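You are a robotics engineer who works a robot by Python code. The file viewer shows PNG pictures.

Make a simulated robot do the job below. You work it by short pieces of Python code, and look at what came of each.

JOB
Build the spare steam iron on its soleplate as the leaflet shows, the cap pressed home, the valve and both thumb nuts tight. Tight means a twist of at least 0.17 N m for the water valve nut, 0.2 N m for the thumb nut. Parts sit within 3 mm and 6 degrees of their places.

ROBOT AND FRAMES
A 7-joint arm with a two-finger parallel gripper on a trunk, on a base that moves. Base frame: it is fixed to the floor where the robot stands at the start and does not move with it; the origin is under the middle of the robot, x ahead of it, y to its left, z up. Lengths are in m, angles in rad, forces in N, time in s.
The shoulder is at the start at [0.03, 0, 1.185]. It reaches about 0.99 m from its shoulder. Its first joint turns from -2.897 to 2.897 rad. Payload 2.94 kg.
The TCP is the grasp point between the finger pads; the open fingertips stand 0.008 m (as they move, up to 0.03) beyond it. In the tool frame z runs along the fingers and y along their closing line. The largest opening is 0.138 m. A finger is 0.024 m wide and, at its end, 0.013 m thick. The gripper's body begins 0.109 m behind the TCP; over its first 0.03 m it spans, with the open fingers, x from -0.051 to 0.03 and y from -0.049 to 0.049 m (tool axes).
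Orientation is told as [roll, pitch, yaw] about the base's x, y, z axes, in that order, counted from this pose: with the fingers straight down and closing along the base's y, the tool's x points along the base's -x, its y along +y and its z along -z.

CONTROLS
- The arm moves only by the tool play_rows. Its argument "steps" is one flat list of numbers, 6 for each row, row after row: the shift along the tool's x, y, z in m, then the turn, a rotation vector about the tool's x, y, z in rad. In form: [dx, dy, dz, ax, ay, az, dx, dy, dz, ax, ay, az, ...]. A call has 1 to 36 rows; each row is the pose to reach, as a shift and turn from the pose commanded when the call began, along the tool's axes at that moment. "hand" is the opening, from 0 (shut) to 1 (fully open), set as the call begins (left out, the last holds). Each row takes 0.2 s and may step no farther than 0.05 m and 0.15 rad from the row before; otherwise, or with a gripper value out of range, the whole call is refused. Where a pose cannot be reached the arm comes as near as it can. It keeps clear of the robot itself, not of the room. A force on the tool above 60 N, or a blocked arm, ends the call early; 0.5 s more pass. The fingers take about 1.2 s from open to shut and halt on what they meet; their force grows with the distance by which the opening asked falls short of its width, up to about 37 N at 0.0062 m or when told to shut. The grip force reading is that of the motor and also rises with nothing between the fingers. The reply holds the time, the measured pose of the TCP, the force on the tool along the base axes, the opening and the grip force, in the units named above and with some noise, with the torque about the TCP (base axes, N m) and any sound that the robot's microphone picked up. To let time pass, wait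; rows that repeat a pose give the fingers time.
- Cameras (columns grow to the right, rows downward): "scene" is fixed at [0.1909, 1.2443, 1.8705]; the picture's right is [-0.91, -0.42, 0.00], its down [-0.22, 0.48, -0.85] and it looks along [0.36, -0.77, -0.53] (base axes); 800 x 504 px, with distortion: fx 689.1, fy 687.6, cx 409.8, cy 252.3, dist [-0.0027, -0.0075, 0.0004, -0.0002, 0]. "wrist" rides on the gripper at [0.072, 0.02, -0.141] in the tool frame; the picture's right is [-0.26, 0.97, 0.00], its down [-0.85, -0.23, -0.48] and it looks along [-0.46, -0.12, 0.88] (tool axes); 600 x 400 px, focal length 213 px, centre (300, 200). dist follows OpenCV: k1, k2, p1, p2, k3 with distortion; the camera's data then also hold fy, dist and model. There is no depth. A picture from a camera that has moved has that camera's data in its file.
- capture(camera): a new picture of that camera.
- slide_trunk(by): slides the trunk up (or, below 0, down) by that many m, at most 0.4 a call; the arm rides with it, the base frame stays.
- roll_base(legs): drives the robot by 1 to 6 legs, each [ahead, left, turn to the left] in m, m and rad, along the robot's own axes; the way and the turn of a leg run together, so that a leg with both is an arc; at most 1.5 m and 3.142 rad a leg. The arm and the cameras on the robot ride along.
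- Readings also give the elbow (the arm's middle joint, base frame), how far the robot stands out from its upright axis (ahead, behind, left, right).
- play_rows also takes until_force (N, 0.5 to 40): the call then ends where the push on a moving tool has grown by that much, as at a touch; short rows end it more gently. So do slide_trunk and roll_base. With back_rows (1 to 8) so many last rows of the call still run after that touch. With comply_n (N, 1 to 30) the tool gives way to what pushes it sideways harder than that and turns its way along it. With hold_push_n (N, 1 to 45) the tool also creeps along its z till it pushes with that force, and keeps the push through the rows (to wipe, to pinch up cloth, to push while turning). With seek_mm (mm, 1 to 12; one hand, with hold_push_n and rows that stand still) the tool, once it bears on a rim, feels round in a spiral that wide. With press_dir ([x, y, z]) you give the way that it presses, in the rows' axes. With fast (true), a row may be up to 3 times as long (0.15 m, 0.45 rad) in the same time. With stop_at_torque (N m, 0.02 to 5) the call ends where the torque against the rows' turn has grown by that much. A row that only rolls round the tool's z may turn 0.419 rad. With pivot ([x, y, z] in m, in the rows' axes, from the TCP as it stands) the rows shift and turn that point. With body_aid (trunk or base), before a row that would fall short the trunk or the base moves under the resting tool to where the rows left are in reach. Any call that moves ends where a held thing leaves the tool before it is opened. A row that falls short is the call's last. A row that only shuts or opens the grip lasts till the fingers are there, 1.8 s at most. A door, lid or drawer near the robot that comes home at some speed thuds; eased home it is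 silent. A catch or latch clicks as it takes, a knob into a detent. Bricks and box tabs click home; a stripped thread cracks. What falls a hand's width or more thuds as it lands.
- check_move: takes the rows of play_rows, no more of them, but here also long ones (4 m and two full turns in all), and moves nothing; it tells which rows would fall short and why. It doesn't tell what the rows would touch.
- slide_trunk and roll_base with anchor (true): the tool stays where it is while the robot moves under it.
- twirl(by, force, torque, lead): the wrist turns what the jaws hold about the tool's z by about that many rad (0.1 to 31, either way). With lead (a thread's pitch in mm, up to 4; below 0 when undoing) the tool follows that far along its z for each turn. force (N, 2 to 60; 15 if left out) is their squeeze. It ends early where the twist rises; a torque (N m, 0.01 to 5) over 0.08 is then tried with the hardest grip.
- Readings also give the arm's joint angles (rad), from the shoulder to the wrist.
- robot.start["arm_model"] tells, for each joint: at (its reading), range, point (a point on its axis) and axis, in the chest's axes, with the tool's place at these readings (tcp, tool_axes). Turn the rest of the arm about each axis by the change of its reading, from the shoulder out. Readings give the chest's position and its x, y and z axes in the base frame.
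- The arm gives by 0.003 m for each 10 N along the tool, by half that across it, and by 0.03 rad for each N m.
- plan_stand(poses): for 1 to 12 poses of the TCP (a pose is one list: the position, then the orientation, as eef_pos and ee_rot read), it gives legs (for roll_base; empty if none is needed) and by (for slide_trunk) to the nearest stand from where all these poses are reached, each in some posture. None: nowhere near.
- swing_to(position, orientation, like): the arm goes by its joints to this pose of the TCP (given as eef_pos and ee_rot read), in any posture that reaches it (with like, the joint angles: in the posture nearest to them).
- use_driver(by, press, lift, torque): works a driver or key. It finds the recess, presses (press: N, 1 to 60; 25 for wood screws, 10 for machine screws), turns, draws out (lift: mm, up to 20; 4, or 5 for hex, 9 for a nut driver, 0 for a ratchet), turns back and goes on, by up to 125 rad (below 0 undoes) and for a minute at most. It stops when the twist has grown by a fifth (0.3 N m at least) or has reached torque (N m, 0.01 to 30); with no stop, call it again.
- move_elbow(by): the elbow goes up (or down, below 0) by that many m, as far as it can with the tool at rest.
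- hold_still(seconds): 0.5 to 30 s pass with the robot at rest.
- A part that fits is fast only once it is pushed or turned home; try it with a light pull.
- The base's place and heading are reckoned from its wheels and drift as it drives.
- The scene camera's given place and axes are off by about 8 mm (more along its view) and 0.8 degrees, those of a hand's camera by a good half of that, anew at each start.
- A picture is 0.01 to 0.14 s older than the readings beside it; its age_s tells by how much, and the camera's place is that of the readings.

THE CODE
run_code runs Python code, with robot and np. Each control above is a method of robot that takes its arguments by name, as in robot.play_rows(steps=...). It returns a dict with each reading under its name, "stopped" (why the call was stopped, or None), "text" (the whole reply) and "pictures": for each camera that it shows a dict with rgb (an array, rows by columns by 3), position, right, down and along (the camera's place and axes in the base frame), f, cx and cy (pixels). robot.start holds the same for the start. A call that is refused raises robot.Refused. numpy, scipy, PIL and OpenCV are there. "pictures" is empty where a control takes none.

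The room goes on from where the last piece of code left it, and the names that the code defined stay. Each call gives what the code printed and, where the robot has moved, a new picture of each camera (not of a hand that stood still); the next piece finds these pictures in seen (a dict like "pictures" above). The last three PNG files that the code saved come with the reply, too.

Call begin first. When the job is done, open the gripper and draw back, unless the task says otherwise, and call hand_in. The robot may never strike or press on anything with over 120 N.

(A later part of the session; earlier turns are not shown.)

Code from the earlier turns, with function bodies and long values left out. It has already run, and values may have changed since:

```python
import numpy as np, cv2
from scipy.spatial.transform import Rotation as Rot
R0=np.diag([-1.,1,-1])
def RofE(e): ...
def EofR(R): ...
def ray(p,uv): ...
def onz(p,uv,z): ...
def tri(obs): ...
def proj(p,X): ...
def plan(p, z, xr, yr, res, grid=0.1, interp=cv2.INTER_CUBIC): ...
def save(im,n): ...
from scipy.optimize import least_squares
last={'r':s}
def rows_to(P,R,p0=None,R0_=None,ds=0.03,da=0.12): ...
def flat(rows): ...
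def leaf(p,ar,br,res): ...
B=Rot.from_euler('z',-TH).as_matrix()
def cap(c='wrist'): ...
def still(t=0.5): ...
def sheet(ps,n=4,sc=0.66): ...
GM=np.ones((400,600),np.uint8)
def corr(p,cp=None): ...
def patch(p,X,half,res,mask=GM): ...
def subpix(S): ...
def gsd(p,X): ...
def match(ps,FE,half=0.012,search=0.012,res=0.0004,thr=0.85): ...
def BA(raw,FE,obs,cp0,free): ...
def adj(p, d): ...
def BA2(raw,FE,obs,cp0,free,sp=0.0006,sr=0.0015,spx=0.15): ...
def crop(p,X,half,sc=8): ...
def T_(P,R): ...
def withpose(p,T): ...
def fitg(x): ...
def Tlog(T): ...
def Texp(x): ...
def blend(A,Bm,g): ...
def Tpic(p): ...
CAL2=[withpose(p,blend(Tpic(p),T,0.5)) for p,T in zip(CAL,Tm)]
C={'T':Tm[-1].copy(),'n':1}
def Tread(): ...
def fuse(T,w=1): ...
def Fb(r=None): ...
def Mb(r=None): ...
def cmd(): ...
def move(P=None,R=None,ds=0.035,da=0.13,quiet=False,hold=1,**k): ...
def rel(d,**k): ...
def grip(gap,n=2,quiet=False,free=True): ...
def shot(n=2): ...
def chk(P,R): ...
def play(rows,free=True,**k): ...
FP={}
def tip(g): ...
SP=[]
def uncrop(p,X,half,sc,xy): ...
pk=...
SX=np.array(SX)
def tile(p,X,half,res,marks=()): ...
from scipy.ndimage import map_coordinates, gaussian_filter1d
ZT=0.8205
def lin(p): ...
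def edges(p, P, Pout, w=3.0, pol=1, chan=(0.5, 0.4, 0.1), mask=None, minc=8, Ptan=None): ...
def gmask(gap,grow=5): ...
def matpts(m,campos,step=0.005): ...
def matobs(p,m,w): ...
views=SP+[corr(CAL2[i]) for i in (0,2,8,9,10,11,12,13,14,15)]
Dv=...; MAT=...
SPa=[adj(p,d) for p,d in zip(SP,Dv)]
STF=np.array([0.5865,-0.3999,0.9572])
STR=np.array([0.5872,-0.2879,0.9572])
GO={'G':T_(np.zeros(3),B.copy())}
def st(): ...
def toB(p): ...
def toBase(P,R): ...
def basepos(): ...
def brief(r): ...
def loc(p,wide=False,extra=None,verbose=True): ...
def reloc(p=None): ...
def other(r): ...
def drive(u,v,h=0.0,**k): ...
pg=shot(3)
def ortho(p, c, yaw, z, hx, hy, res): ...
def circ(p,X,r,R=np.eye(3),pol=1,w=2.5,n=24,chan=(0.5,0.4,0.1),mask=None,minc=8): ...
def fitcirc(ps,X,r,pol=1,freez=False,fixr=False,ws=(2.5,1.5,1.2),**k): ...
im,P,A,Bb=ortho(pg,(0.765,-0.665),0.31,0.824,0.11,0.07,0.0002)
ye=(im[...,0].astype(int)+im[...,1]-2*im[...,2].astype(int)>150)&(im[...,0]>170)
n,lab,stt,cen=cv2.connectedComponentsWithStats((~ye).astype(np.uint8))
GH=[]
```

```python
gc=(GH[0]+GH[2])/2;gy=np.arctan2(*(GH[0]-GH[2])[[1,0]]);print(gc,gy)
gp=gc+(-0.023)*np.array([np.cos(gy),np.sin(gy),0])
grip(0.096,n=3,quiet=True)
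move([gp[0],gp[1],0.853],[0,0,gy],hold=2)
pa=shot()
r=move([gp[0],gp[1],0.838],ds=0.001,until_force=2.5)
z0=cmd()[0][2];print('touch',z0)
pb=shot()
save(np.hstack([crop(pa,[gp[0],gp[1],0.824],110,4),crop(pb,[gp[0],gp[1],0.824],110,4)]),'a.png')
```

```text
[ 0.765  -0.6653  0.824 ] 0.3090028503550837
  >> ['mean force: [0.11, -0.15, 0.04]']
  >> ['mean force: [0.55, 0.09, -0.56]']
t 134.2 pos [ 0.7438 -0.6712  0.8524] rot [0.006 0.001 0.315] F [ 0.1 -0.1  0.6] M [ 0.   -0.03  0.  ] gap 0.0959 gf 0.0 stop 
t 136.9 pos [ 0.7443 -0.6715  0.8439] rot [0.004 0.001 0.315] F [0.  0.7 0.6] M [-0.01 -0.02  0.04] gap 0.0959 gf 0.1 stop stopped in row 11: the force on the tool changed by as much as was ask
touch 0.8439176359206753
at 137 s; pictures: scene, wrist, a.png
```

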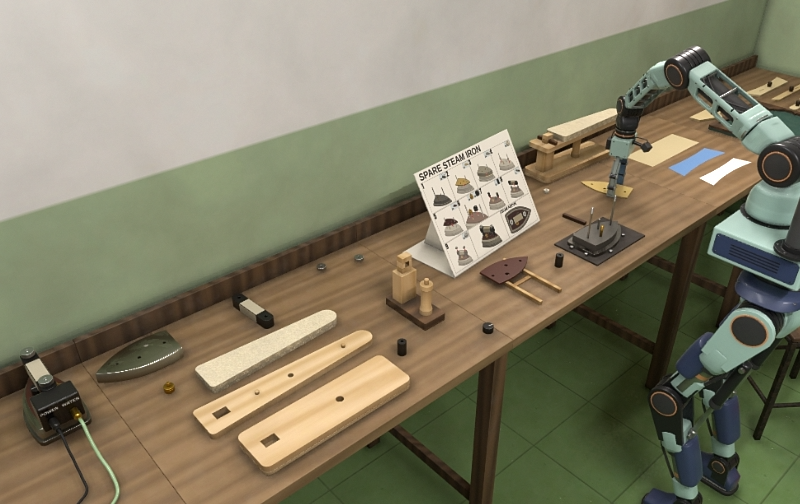

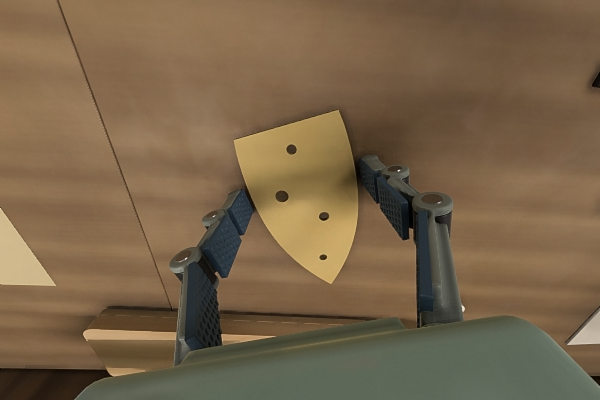

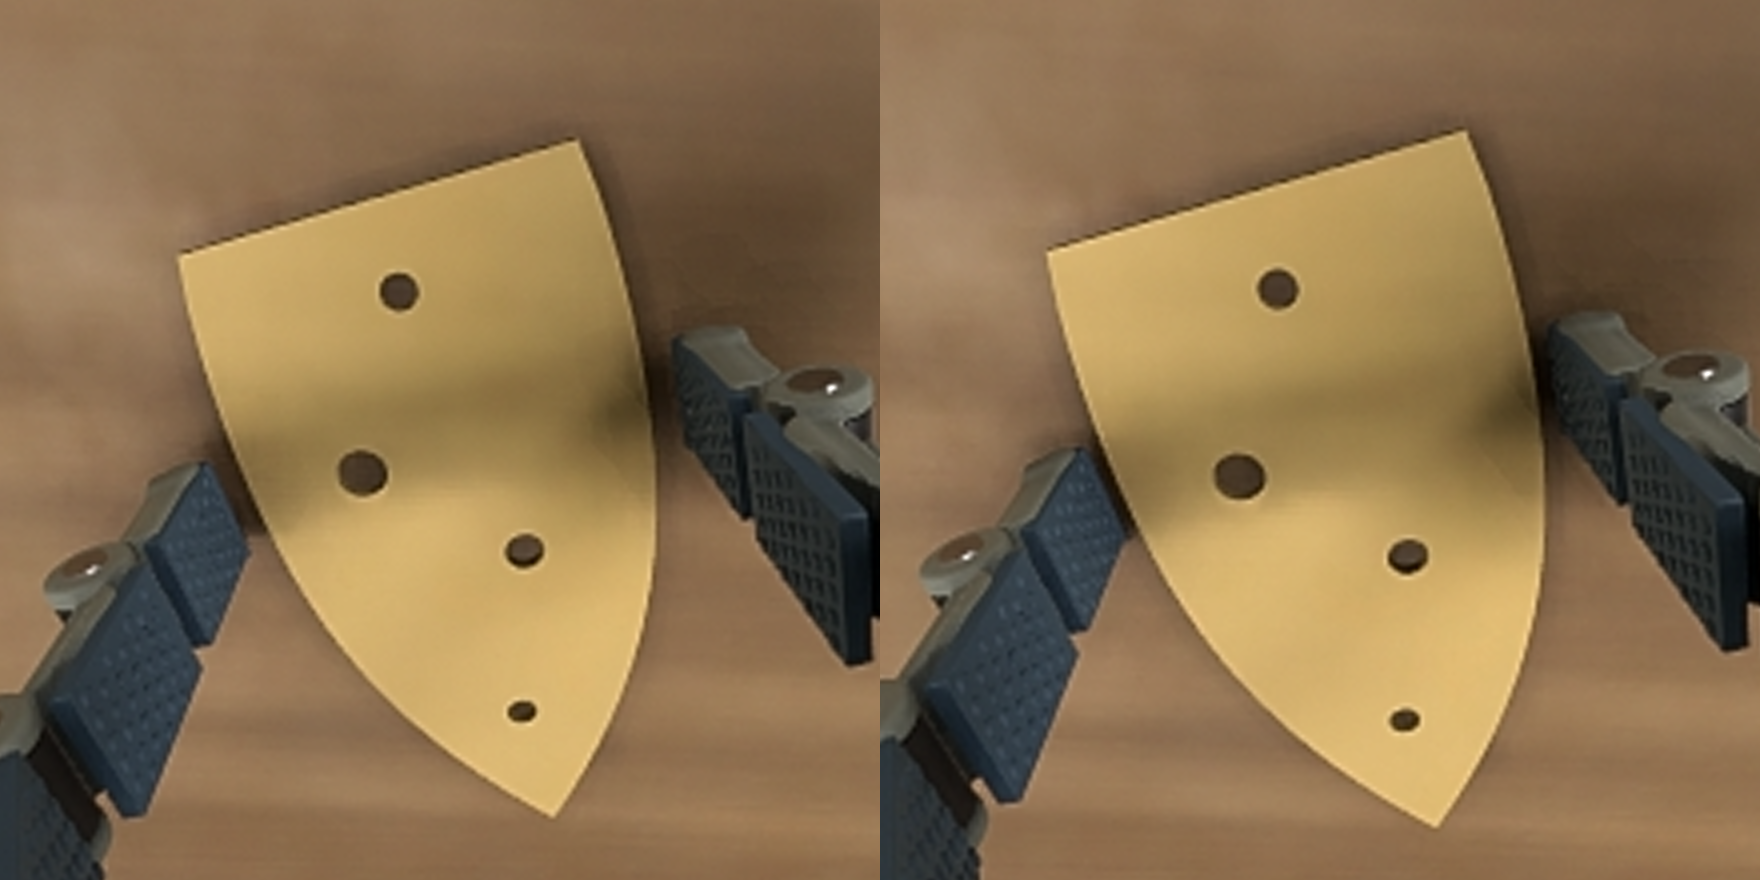

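```python
move([gp[0],gp[1],z0+0.0013],quiet=True)
grip(0.083,n=4)
pc=shot(3)
rel([0,0,0.02],ds=0.004,hold=3)
pd=shot(3)
CAMT=corr(withpose({'f':213.,'cx':300.,'cy':200.},np.eye(4)))
def intool(p):
    q=dict(CAMT);q['rgb']=p['rgb'];q['gap']=p['gap'];return q
HOLES=np.array([(0.056,0,0),(-0.056,0,0),(0.009,0.011,0),(-0.020,-0.019,0)])
def fitholes(p,T,holes,rads,ws=(4,2,1.3),pol=1,prior=(0.05,0.05,0.05,1,1,1),outline=None,**k):
    # T: part pose in p's frame (z up out of the top face)
    T0=T.copy();x=np.r_[np.zeros(6),rads]
    for w in ws:
        T=T0@Texp(x[:6])
        ob=[circ(p,T[:3,:3]@h+T[:3,3],r,R=np.eye(3)@T[:3,:3],pol=pol,w=w,**k) for h,r in zip(holes,x[6:])]
        if outline is not None:
            tr=lambda Q:Q@T[:3,:3].T+T[:3,3]
            oo=edges(p,tr(outline[0]),tr(outline[1]),w=w,Ptan=tr(outline[2]),mask=gmask(p['gap'],3),**outline[3])
        def f(y):
            T=T0@Texp(y[:6]);c=[((proj(p,T[:3,:3]@h+T[:3,3]+r*e)-uv)*n).sum(1)[ok] for h,r,(e,uv,n,ok) in zip(holes,y[6:],ob)]
            if outline is not None: c.append(((proj(p,outline[0]@T[:3,:3].T+T[:3,3])-oo[0])*oo[1]).sum(1)[oo[2]])
            return np.r_[np.concatenate(c)/0.15,y[:6]/np.array(prior),(y[6:]-rads)/0.0003]
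        s_=least_squares(f,x,loss='cauchy',f_scale=max(1.5,w),x_scale=0.001);x=s_.x
    return T0@Texp(x[:6]),x[6:],float(np.median(np.abs(s_.fun[:-6-len(rads)])))*0.15,[int(o[3].sum()) for o in ob]
def showT(T): return np.r_[T[:3,3]*1000,np.degrees(Rot.from_matrix(R0@T[:3,:3]).as_rotvec())].round(2)
Tg=T_([gc[0],gc[1],0.8235],Rot.from_euler('z',gy).as_matrix())
GR=np.array([0.0037,0.0037,0.0044,0.0055])
for p in (pb,pc):
    T,r,e,n=fitholes(intool(p),np.linalg.inv(T_(p['tcp'],p['R']))@Tg,HOLES,GR);print(showT(T),r,e,n)
T,r,e,n=fitholes(intool(pd),T,HOLES,GR);print(showT(T),r,e,n)
TH_=T
save(np.hstack([crop(intool(p),[0,0,0.024],110,4) for p in (pc,pd)]),'a.png')
```

```text
>> ['mean force: [0.04, -0.18, 1.41]']
t 138.8 pos [ 0.7439 -0.67    0.8448] rot [0.002 0.001 0.315] F [-0.8  0.2  2.1] M [ 0.11 -0.02 -0.03] gap 0.0879 gf 21.5 stop 
  >> ['mean force: [0.24, -0.14, -0.09]']
t 140.7 pos [ 0.7427 -0.6698  0.8646] rot [0.002 0.001 0.315] F [-0.2 -0.2  0. ] M [-0.04  0.02  0.  ] gap 0.0879 gf 21.9 stop 
[-22.78  -0.29  20.79  -0.44  -0.29  -0.26] [0.0036 0.0037 0.0044 0.0054] 0.035984300801936174 [24, 24, 24, 24]
[-22.85  -0.08  22.53  -0.23  -0.19   0.04] [0.0036 0.0038 0.0044 0.0054] 0.043975237489144337 [24, 24, 24, 24]
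[-22.77  -0.07  22.3   -0.16  -0.13   0.03] [0.0036 0.0036 0.0043 0.0054] 0.06289067484468704 [24, 24, 24, 24]
at 141 s; pictures: scene, wrist, a.png
```

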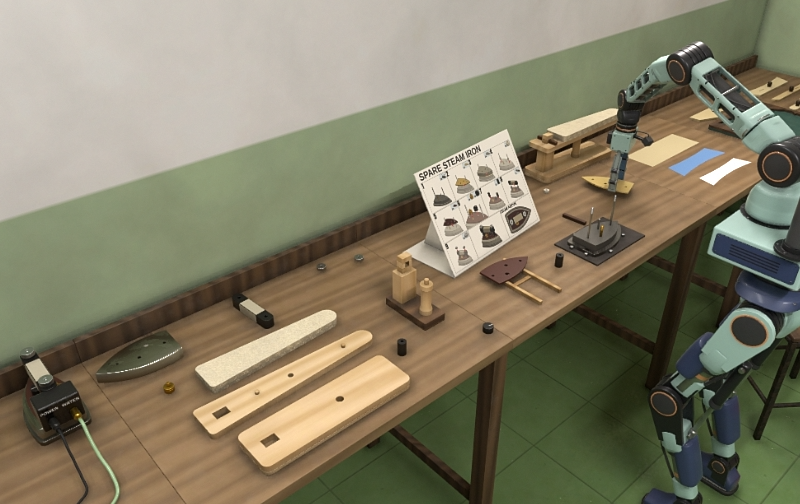

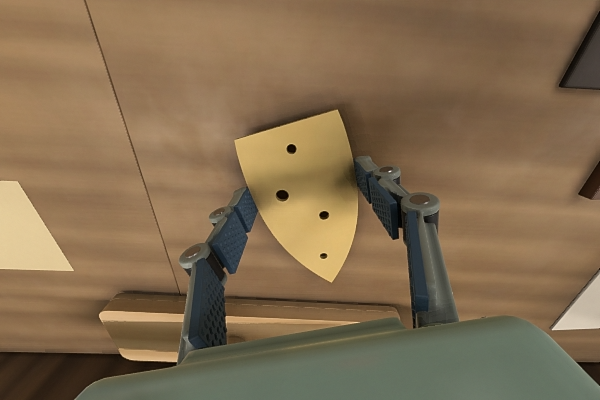

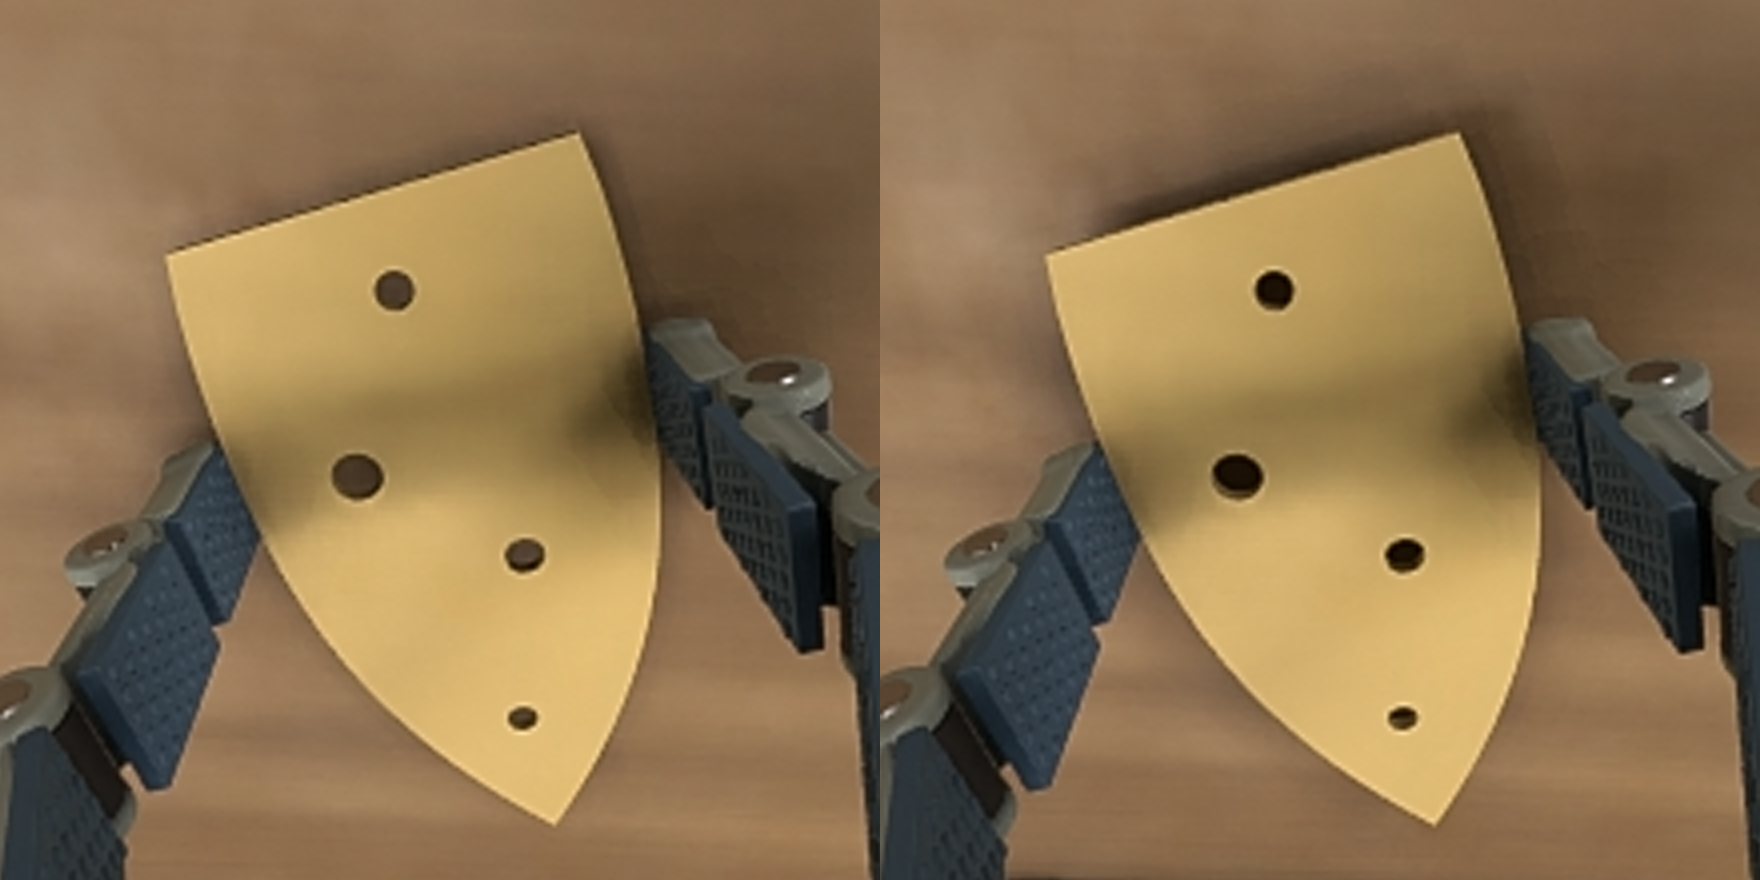

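```python
IC=(STF+STR)/2;IY=np.arctan2(*(STF-STR)[[1,0]]);print(IC,IY)
def Tiron(z,a=0,b=0): return T_([IC[0],IC[1],z],Rot.from_euler('z',IY).as_matrix())@T_([a,b,0],np.eye(3))
def goT(T,**k): return move(T[:3,3],T[:3,:3],**k)
def partmask(T,pts,grow=7):
    m=np.ones((400,600),np.uint8);uv=proj(CAMT,np.array(pts)@T[:3,:3].T+T[:3,3])
    cv2.fillConvexPoly(m,cv2.convexHull(uv.astype(np.int32)),0);return cv2.erode(m,np.ones((grow,grow),np.uint8))
GOUT=[(a,s_*b,0) for a,b in[(-0.074,0.039),(-0.05,0.043),(-0.025,0.044),(0,0.043),(0.02,0.04),(0.04,0.034),(0.06,0.025),(0.08,0.012),(0.096,0)] for s_ in(-1,1)]
def vfuse(q,w=5):
    C['n']=min(C['n'],3);fuse(T_(q['tcp'],q['R']),w)
move([0.70,-0.62,1.02],quiet=True,ds=0.025)
goT(Tiron(0.99)@np.linalg.inv(TH_),ds=0.025,da=0.1,quiet=True)
goT(Tiron(0.966)@np.linalg.inv(TH_),ds=0.01,hold=3)
p=shot(3);T,r,e,n=fitholes(intool(p),TH_,HOLES,GR,pol=1);print(showT(T),r,e,n)
q=loc(p,extra=partmask(TH_,GOUT))
def holeerr(q,Tin,holes=HOLES[:2],tg=None):
    T=T_(q['tcp'],q['R'])@Tin
    if tg is None: tg=[STF,STR]
    return np.array([(T[:3,:3]@h+T[:3,3]-t)*1000 for h,t in zip(holes,tg)]).round(2)
print(holeerr(q,TH_));print(holeerr(p,TH_))
save(crop(intool(p),[0,0,0.024],130,4),'a.png')
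```

```text
[ 0.5869 -0.3439  0.9572] -1.5770462454165959
  >> ['mean force: [-0.32, -0.24, -0.31]']
t 148.1 pos [ 0.5881 -0.3203  0.9879] rot [ 0.002  0.003 -1.575] F [-0.   1.1  0.3] M [0.01 0.05 0.01] gap 0.0879 gf 21.8 stop 
[-22.89  -0.1   22.63  -0.01  -0.12   0.08] [0.0037 0.0037 0.0045 0.0055] 0.0518021827664491 [24, 24, 24, 24]
loc d(mrad,mm) [-0.17  0.15  0.56 -1.1  -0.53  0.17] n [24, 8, 26, 1] med 0.071
[[ 0.56 -0.38  8.51]
 [ 0.18 -0.38  8.54]]
[[1.62 0.16 8.33]
 [1.3  0.16 8.37]]
at 148 s; pictures: scene, wrist, a.png
```

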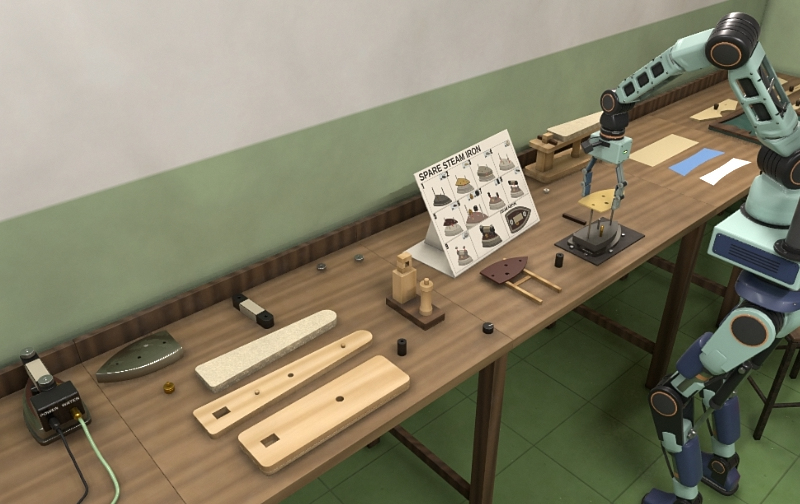

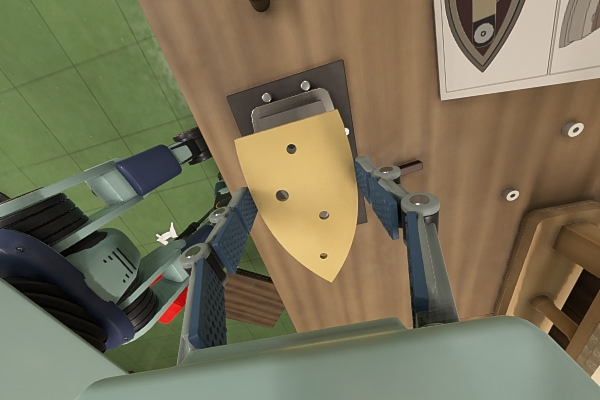

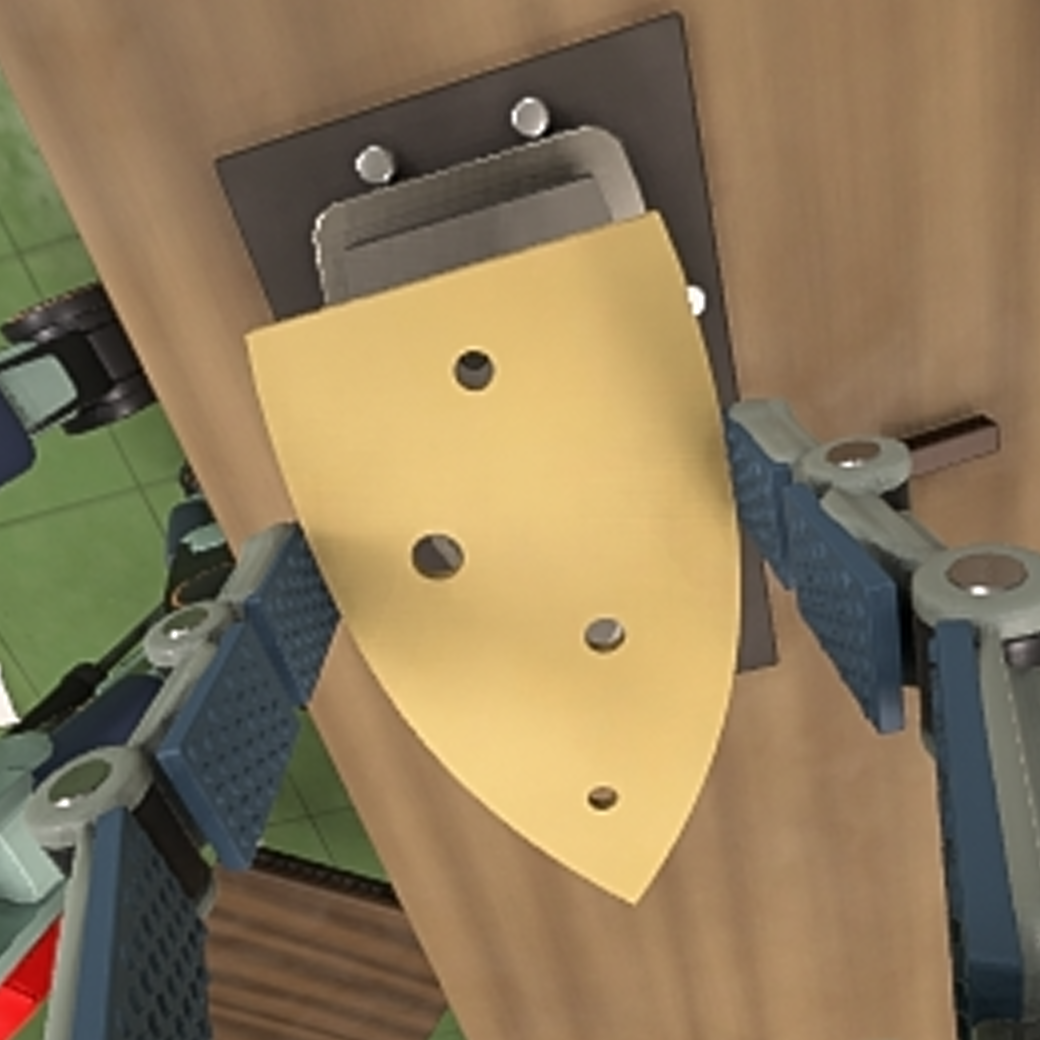

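```python
vfuse(q)
goT(Tiron(0.962)@np.linalg.inv(TH_),ds=0.002,hold=3,free=False)
p=shot(3);q=loc(p,extra=partmask(TH_,GOUT));print(holeerr(q,TH_));vfuse(q)
r=goT(Tiron(0.952)@np.linalg.inv(TH_),ds=0.0007,until_force=2,free=False)
p2=shot(3);q=loc(p2,extra=partmask(TH_,GOUT));print(holeerr(q,TH_))
save(np.hstack([crop(intool(x),[-0.02,0,0.024],85,5) for x in (p,p2)]),'a.png')
```

```text
>> ['mean force: [0.29, -0.16, -0.69]']
t 149.2 pos [ 0.5883 -0.3207  0.9842] rot [ 0.003  0.005 -1.583] F [-0.4  0.2 -1.2] M [ 0.   -0.01  0.01] gap 0.0879 gf 21.6 stop 
loc d(mrad,mm) [-0.24  0.07  1.4  -0.1  -0.6   0.29] n [23, 8, 26, 2] med 0.059
[[ 0.33 -0.39  4.45]
 [ 0.92 -0.4   4.63]]
t 152.7 pos [ 0.5868 -0.3198  0.9751] rot [ 0.004  0.006 -1.574] F [-1.  -0.4  0.4] M [-0.01 -0.   -0.01] gap 0.0879 gf 22.5 stop 
loc d(mrad,mm) [-0.1   0.15  0.59 -0.52  0.04 -0.3 ] n [23, 8, 26, 2] med 0.07
[[-0.04  0.22 -5.21]
 [-0.53  0.22 -4.91]]
at 153 s; pictures: scene, wrist, a.png
```

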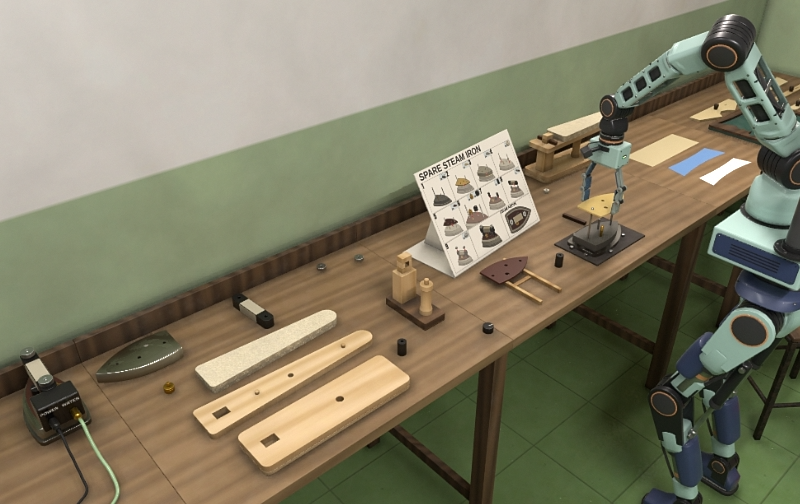

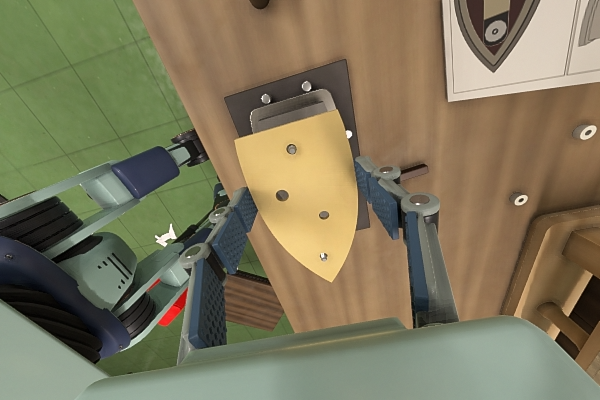

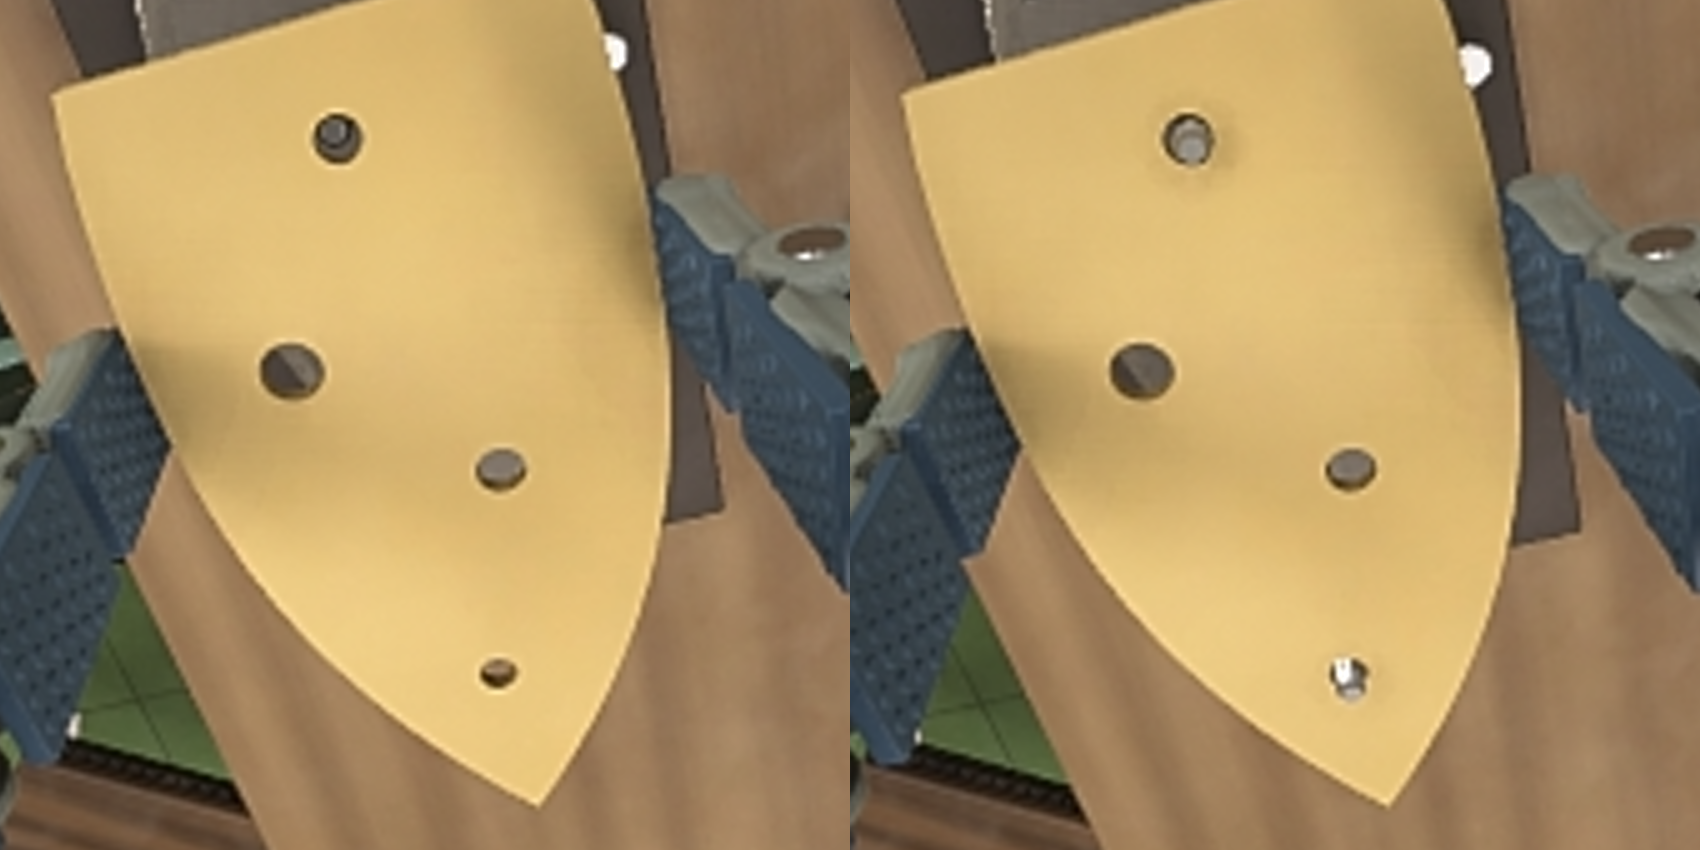

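```python
r=goT(Tiron(0.899)@np.linalg.inv(TH_),ds=0.003,until_force=2.5,free=False)
p=shot(3);q=loc(p,extra=partmask(TH_,GOUT));print(holeerr(q,TH_))
if not r['stopped']:
    vfuse(q)
    r=goT(Tiron(0.884)@np.linalg.inv(TH_),ds=0.001,until_force=2.5,free=False)
    if not r['stopped']:
        r=goT(Tiron(0.853)@np.linalg.inv(TH_),ds=0.0012,until_force=2.5,free=False)
p2=shot(3);q=loc(p2,extra=partmask(TH_,GOUT));print(holeerr(q,TH_))
save(np.hstack([crop(intool(x),[-0.02,0,0.024],105,4) for x in (p,p2)]),'a.png')
```

```text
t 156.6 pos [ 0.5869 -0.3204  0.9203] rot [ 0.004  0.004 -1.574] F [-0.6  0.4 -0.5] M [-0.01 -0.02 -0.01] gap 0.0879 gf 21.2 stop 
loc d(mrad,mm) [ 0.06  0.2   0.29 -0.2  -0.06  0.51] n [16, 30, 26, 9] med 0.053
[[  0.36   0.09 -58.43]
 [ -0.11   0.09 -58.12]]
t 160.0 pos [ 0.5876 -0.3208  0.9055] rot [ 0.004  0.006 -1.574] F [ 0.   0.2 -0.7] M [-0.02  0.   -0.02] gap 0.0879 gf 21.6 stop 
t 164.8 pos [ 0.5857 -0.3205  0.8842] rot [ 0.006  0.003 -1.578] F [-0.7 -0.3  0.4] M [-0.02  0.05  0.  ] gap 0.0879 gf 21.8 stop stopped in row 21: the force on the tool changed by as much as was ask
loc d(mrad,mm) [-0.18  0.02 -0.37  0.06 -0.44 -0.25] n [14, 30, 26, 16] med 0.053
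[[ -0.68  -0.61 -95.75]
 [ -0.48  -0.62 -95.63]]
at 165 s; pictures: scene, wrist, a.png
```

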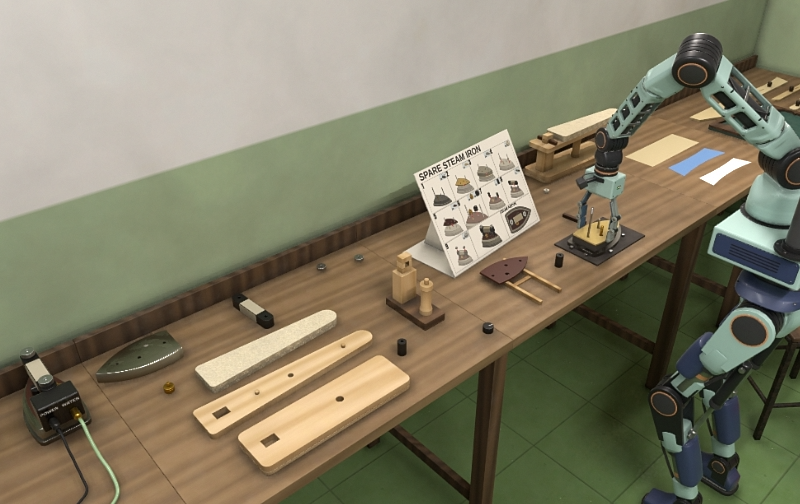

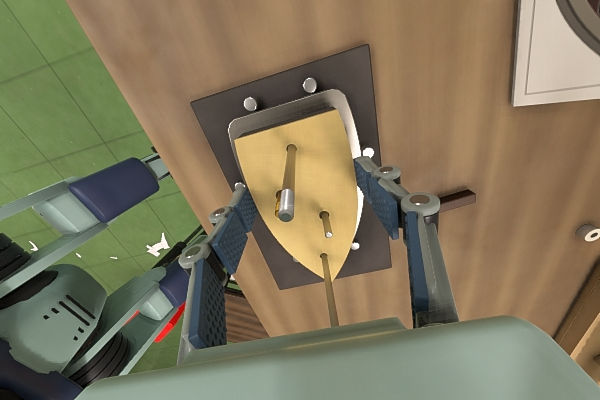

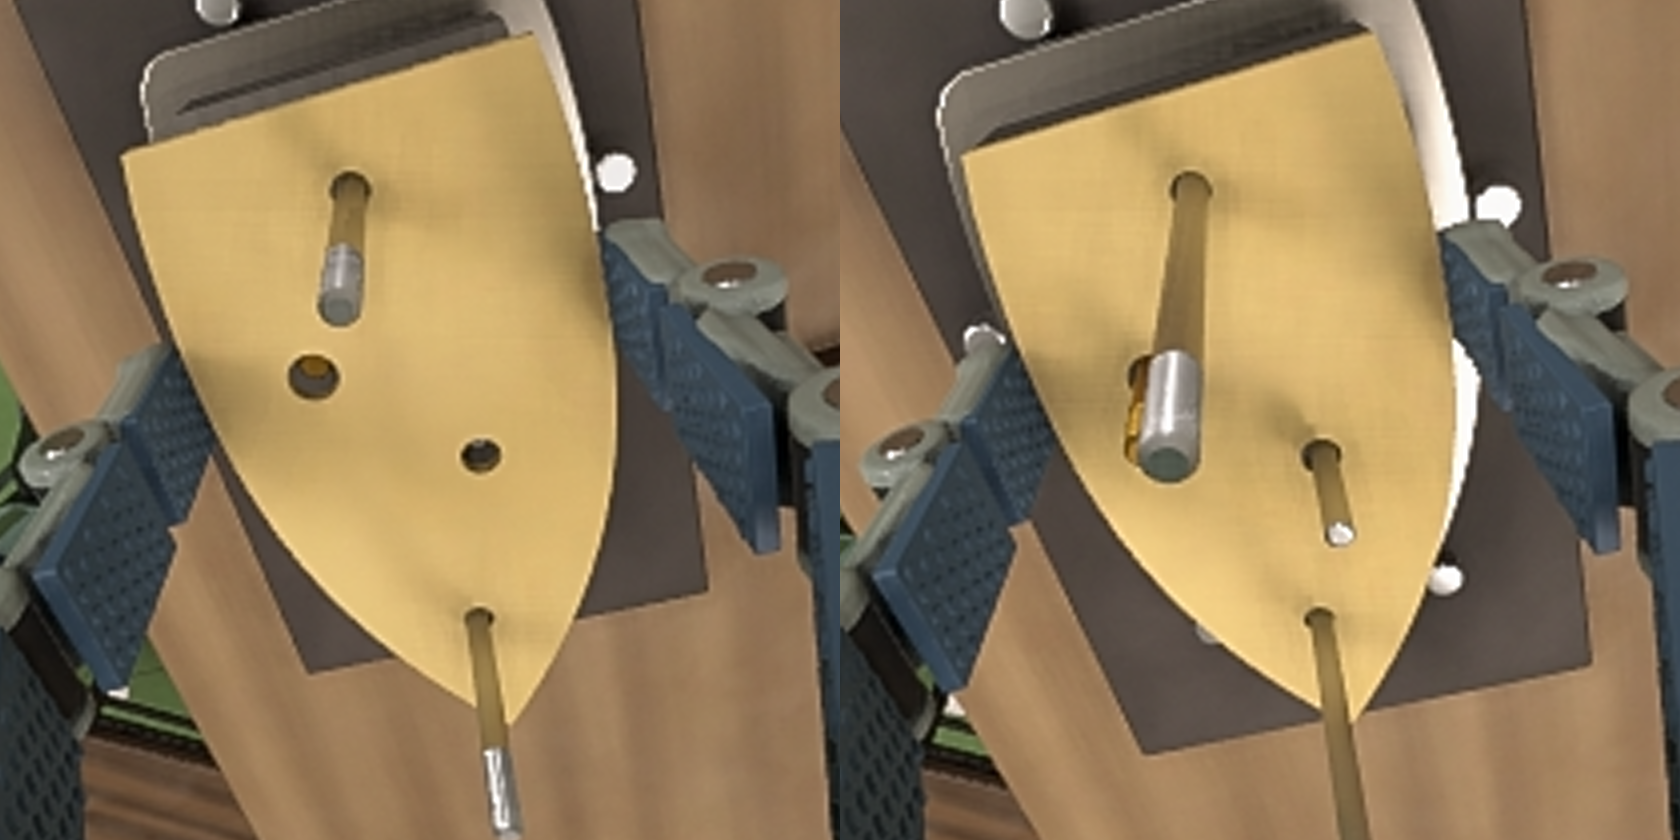

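```python
grip(0.105,n=3)
rel([0,0,0.11],ds=0.015,hold=2)
grip(0.1382,n=2,quiet=True)
p=shot(3);q=loc(p);vfuse(q)
T,r,e,n=fitholes(q,Tiron(0.861),HOLES,GR)
im=ortho(q,IC,IY,0.861,0.12,0.07,0.0003)[0]
move([0.62,-0.42,1.0],[0,0,0],quiet=True)
move([0.82,-0.45,0.96],[0,0,0],hold=2)
pw=shot(3)
save(im,'a.png');save(plan(pw,0.83,(0.82,1.02),(-0.56,-0.34),0.00025,grid=0.02),'b.png')
```

```text
>> ['mean force: [0.07, 0.14, 0.15]']
t 165.9 pos [ 0.5856 -0.3205  0.8842] rot [ 0.006  0.003 -1.578] F [-0.1  0.3 -0.1] M [ 0.02 -0.    0.03] gap 0.1047 gf 0.0 stop 
  >> ['mean force: [-0.15, -0.11, 0.59]']
t 168.0 pos [ 0.5867 -0.3202  0.9943] rot [ 0.006  0.003 -1.578] F [ 0.   0.4 -0.1] M [-0.01  0.04 -0.02] gap 0.1047 gf 0.0 stop 
  >> ['mean force: [-0.05, -0.13, 0.18]']
loc d(mrad,mm) [ 0.66  0.28 -0.17 -0.58  0.13 -0.41] n [43, 44, 26, 25] med 0.065
  >> ['mean force: [1.3, 0.11, -0.01]']
t 173.7 pos [ 0.8204 -0.4497  0.9616] rot [-0.006  0.005 -0.001] F [ 0.6  0.6 -0.1] M [ 0.    0.   -0.02] gap 0.138 gf 0.0 stop
at 174 s; pictures: scene, wrist, a.png, b.png
```

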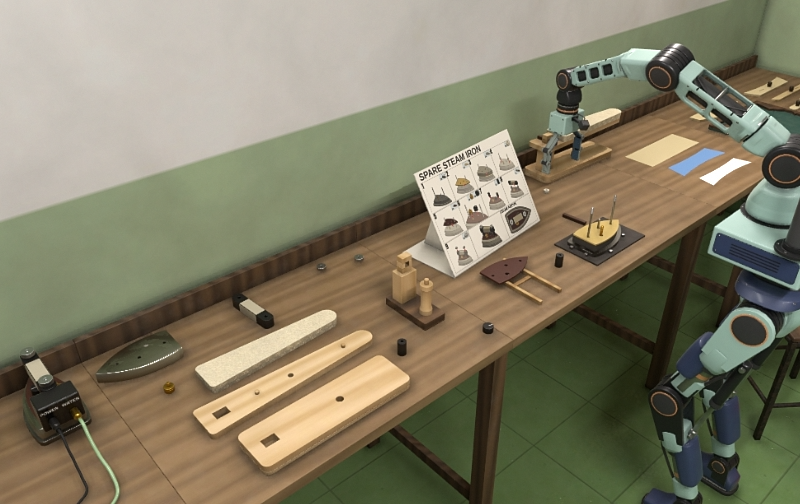

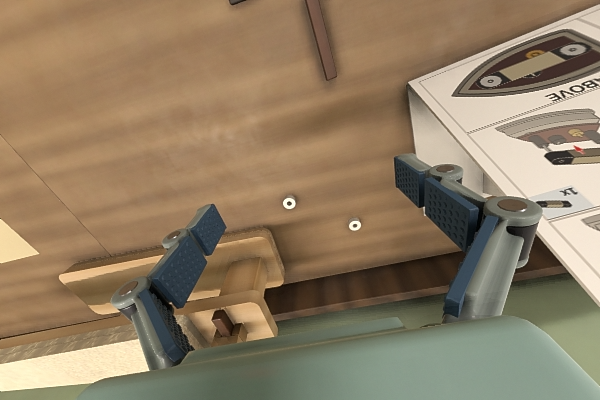

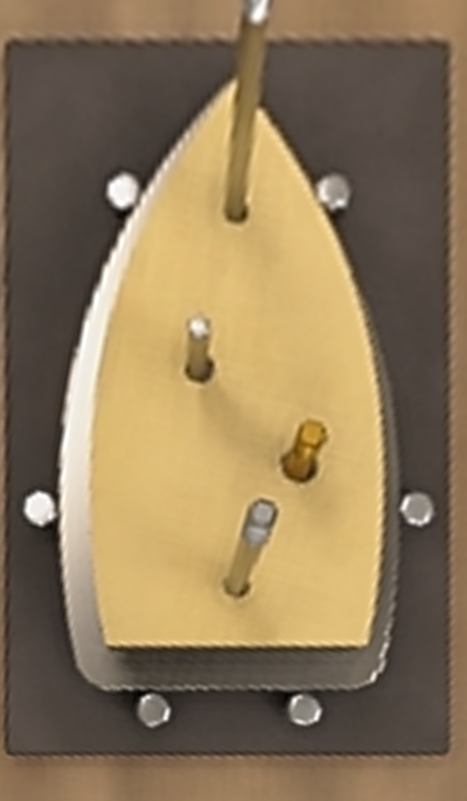

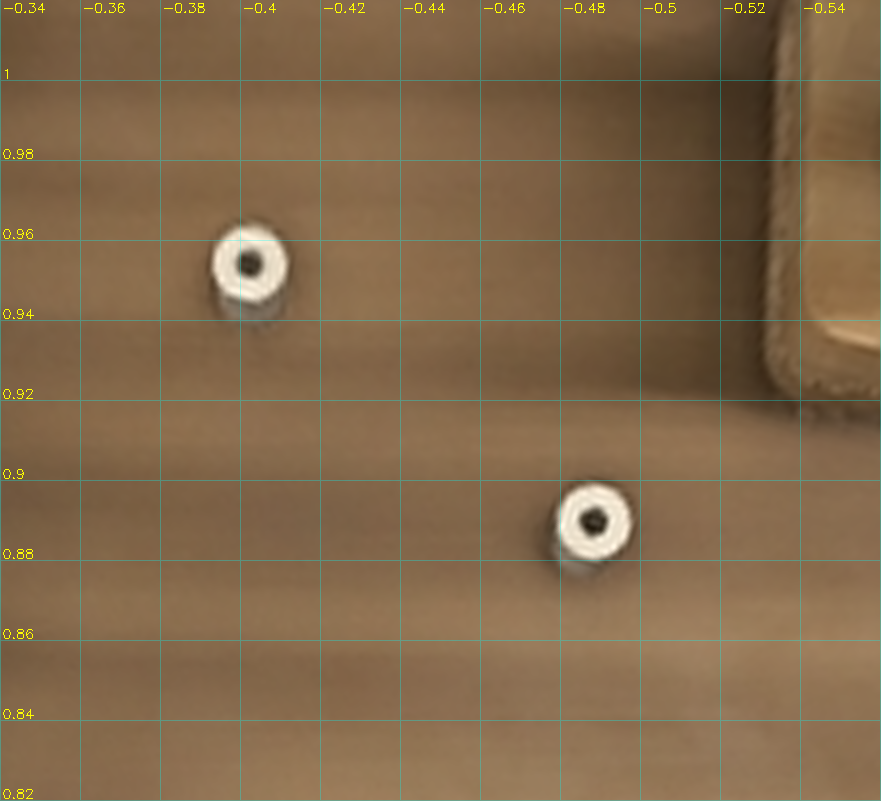

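```python
move([0.60,-0.45,1.12],[0,0,0],quiet=True)
move([0.45,-0.15,1.20],[0,0,1.57],quiet=True)
move([0.42,-0.08,1.25],[0,-0.4,1.57],hold=2)
pl=shot()
save(plan(pl,0.0,(-0.8,0.8),(-0.4,2.0),0.002,grid=0.2),'a.png')
```

```text
>> ['mean force: [0.47, 0.01, -0.11]']
t 180.4 pos [ 0.4215 -0.0792  1.2503] rot [-0.003 -0.396  1.57 ] F [ 0.8 -0.6 -0.1] M [-0.    0.01  0.01] gap 0.138 gf 0.1 stop
at 180 s; pictures: scene, wrist, a.png
```

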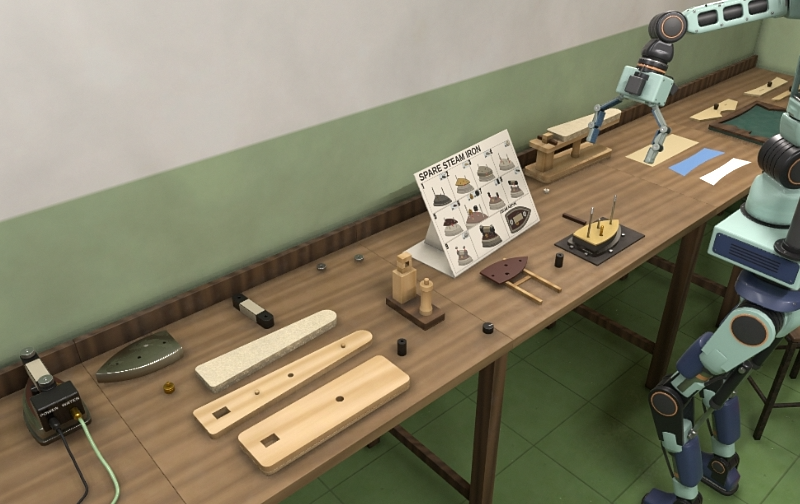

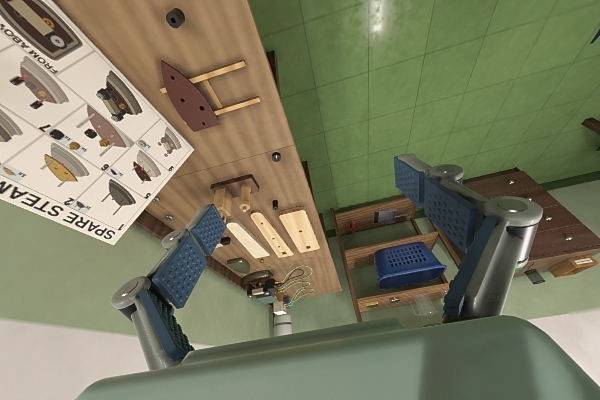

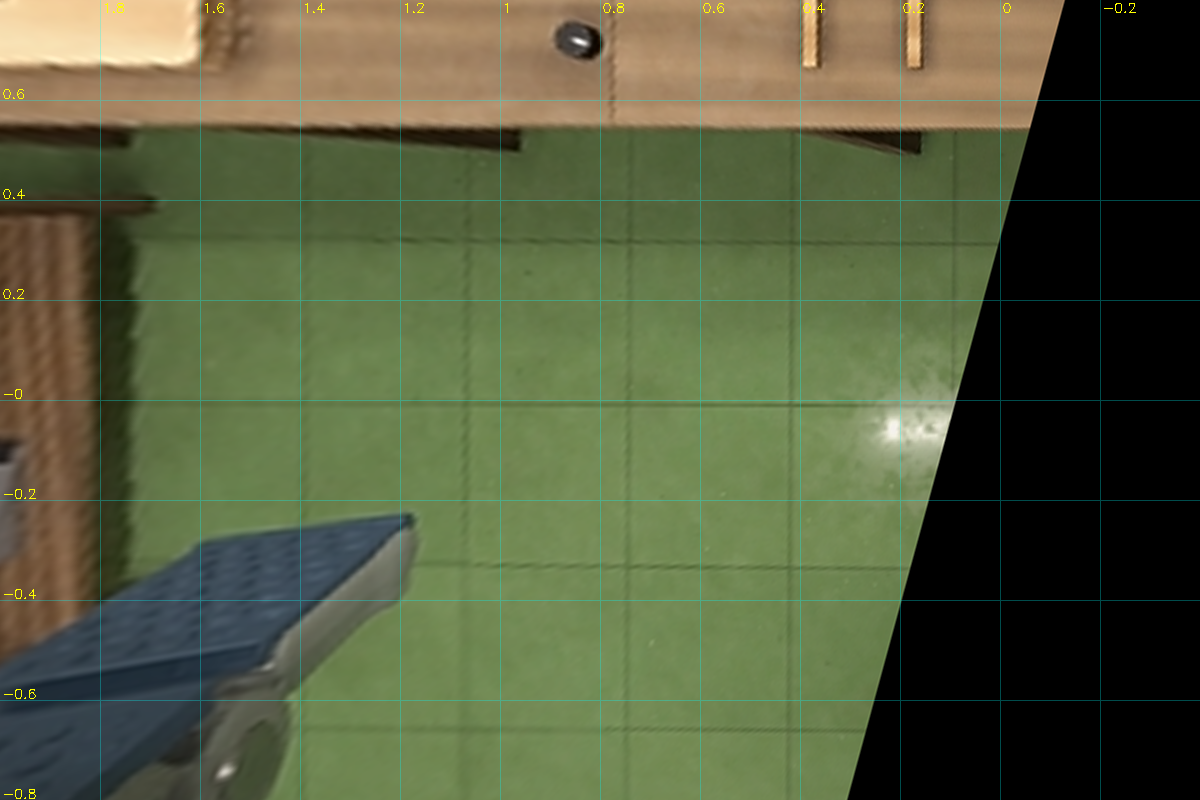

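```python
move([0.58,-0.40,1.17],[0,0,0],quiet=True)
drive(0.14,0.62)
SV=[]
for P,e in [([0.72,0.78,1.10],[0,0,0]),([0.78,0.60,1.10],[0,-0.2,0]),([0.76,0.42,1.12],[0,-0.2,0])]:
    move(P,e,hold=2,quiet=True);SV.append(shot(2))
save(plan(SV[0],0.8205,(0.42,1.15),(0.1,1.3),0.0008,grid=0.1),'a.png')
save(plan(SV[2],0.8205,(0.42,1.15),(-0.1,1.1),0.0008,grid=0.1),'b.png')
```

```text
t 193.0 pos [0.573  0.6436 1.1692] rot [-0.003  0.001  0.005] F [0.5 0.4 0. ] M [-0.01  0.01 -0.02] gap 0.138 gf 0.0 stop 
base [0.1458 0.5912 1.1883 0.0043] elbow [0.4602, 0.4707, 1.5446] q [-0.597, 0.099, -0.503, 1.876, 0.049, 1.18, 0.079] out [0.48, 0.283, 0.283, 0.283] trunk [-0.409, 0.045]
drive took 9.4 for 1.07
  >> ['mean force: [0.36, 0.21, 0.02]']
  >> ['mean force: [0.36, -0.62, 0.16]']
  >> ['mean force: [-0.11, -0.89, 0.0]']
at 198 s; pictures: scene, wrist, a.png, b.png
```

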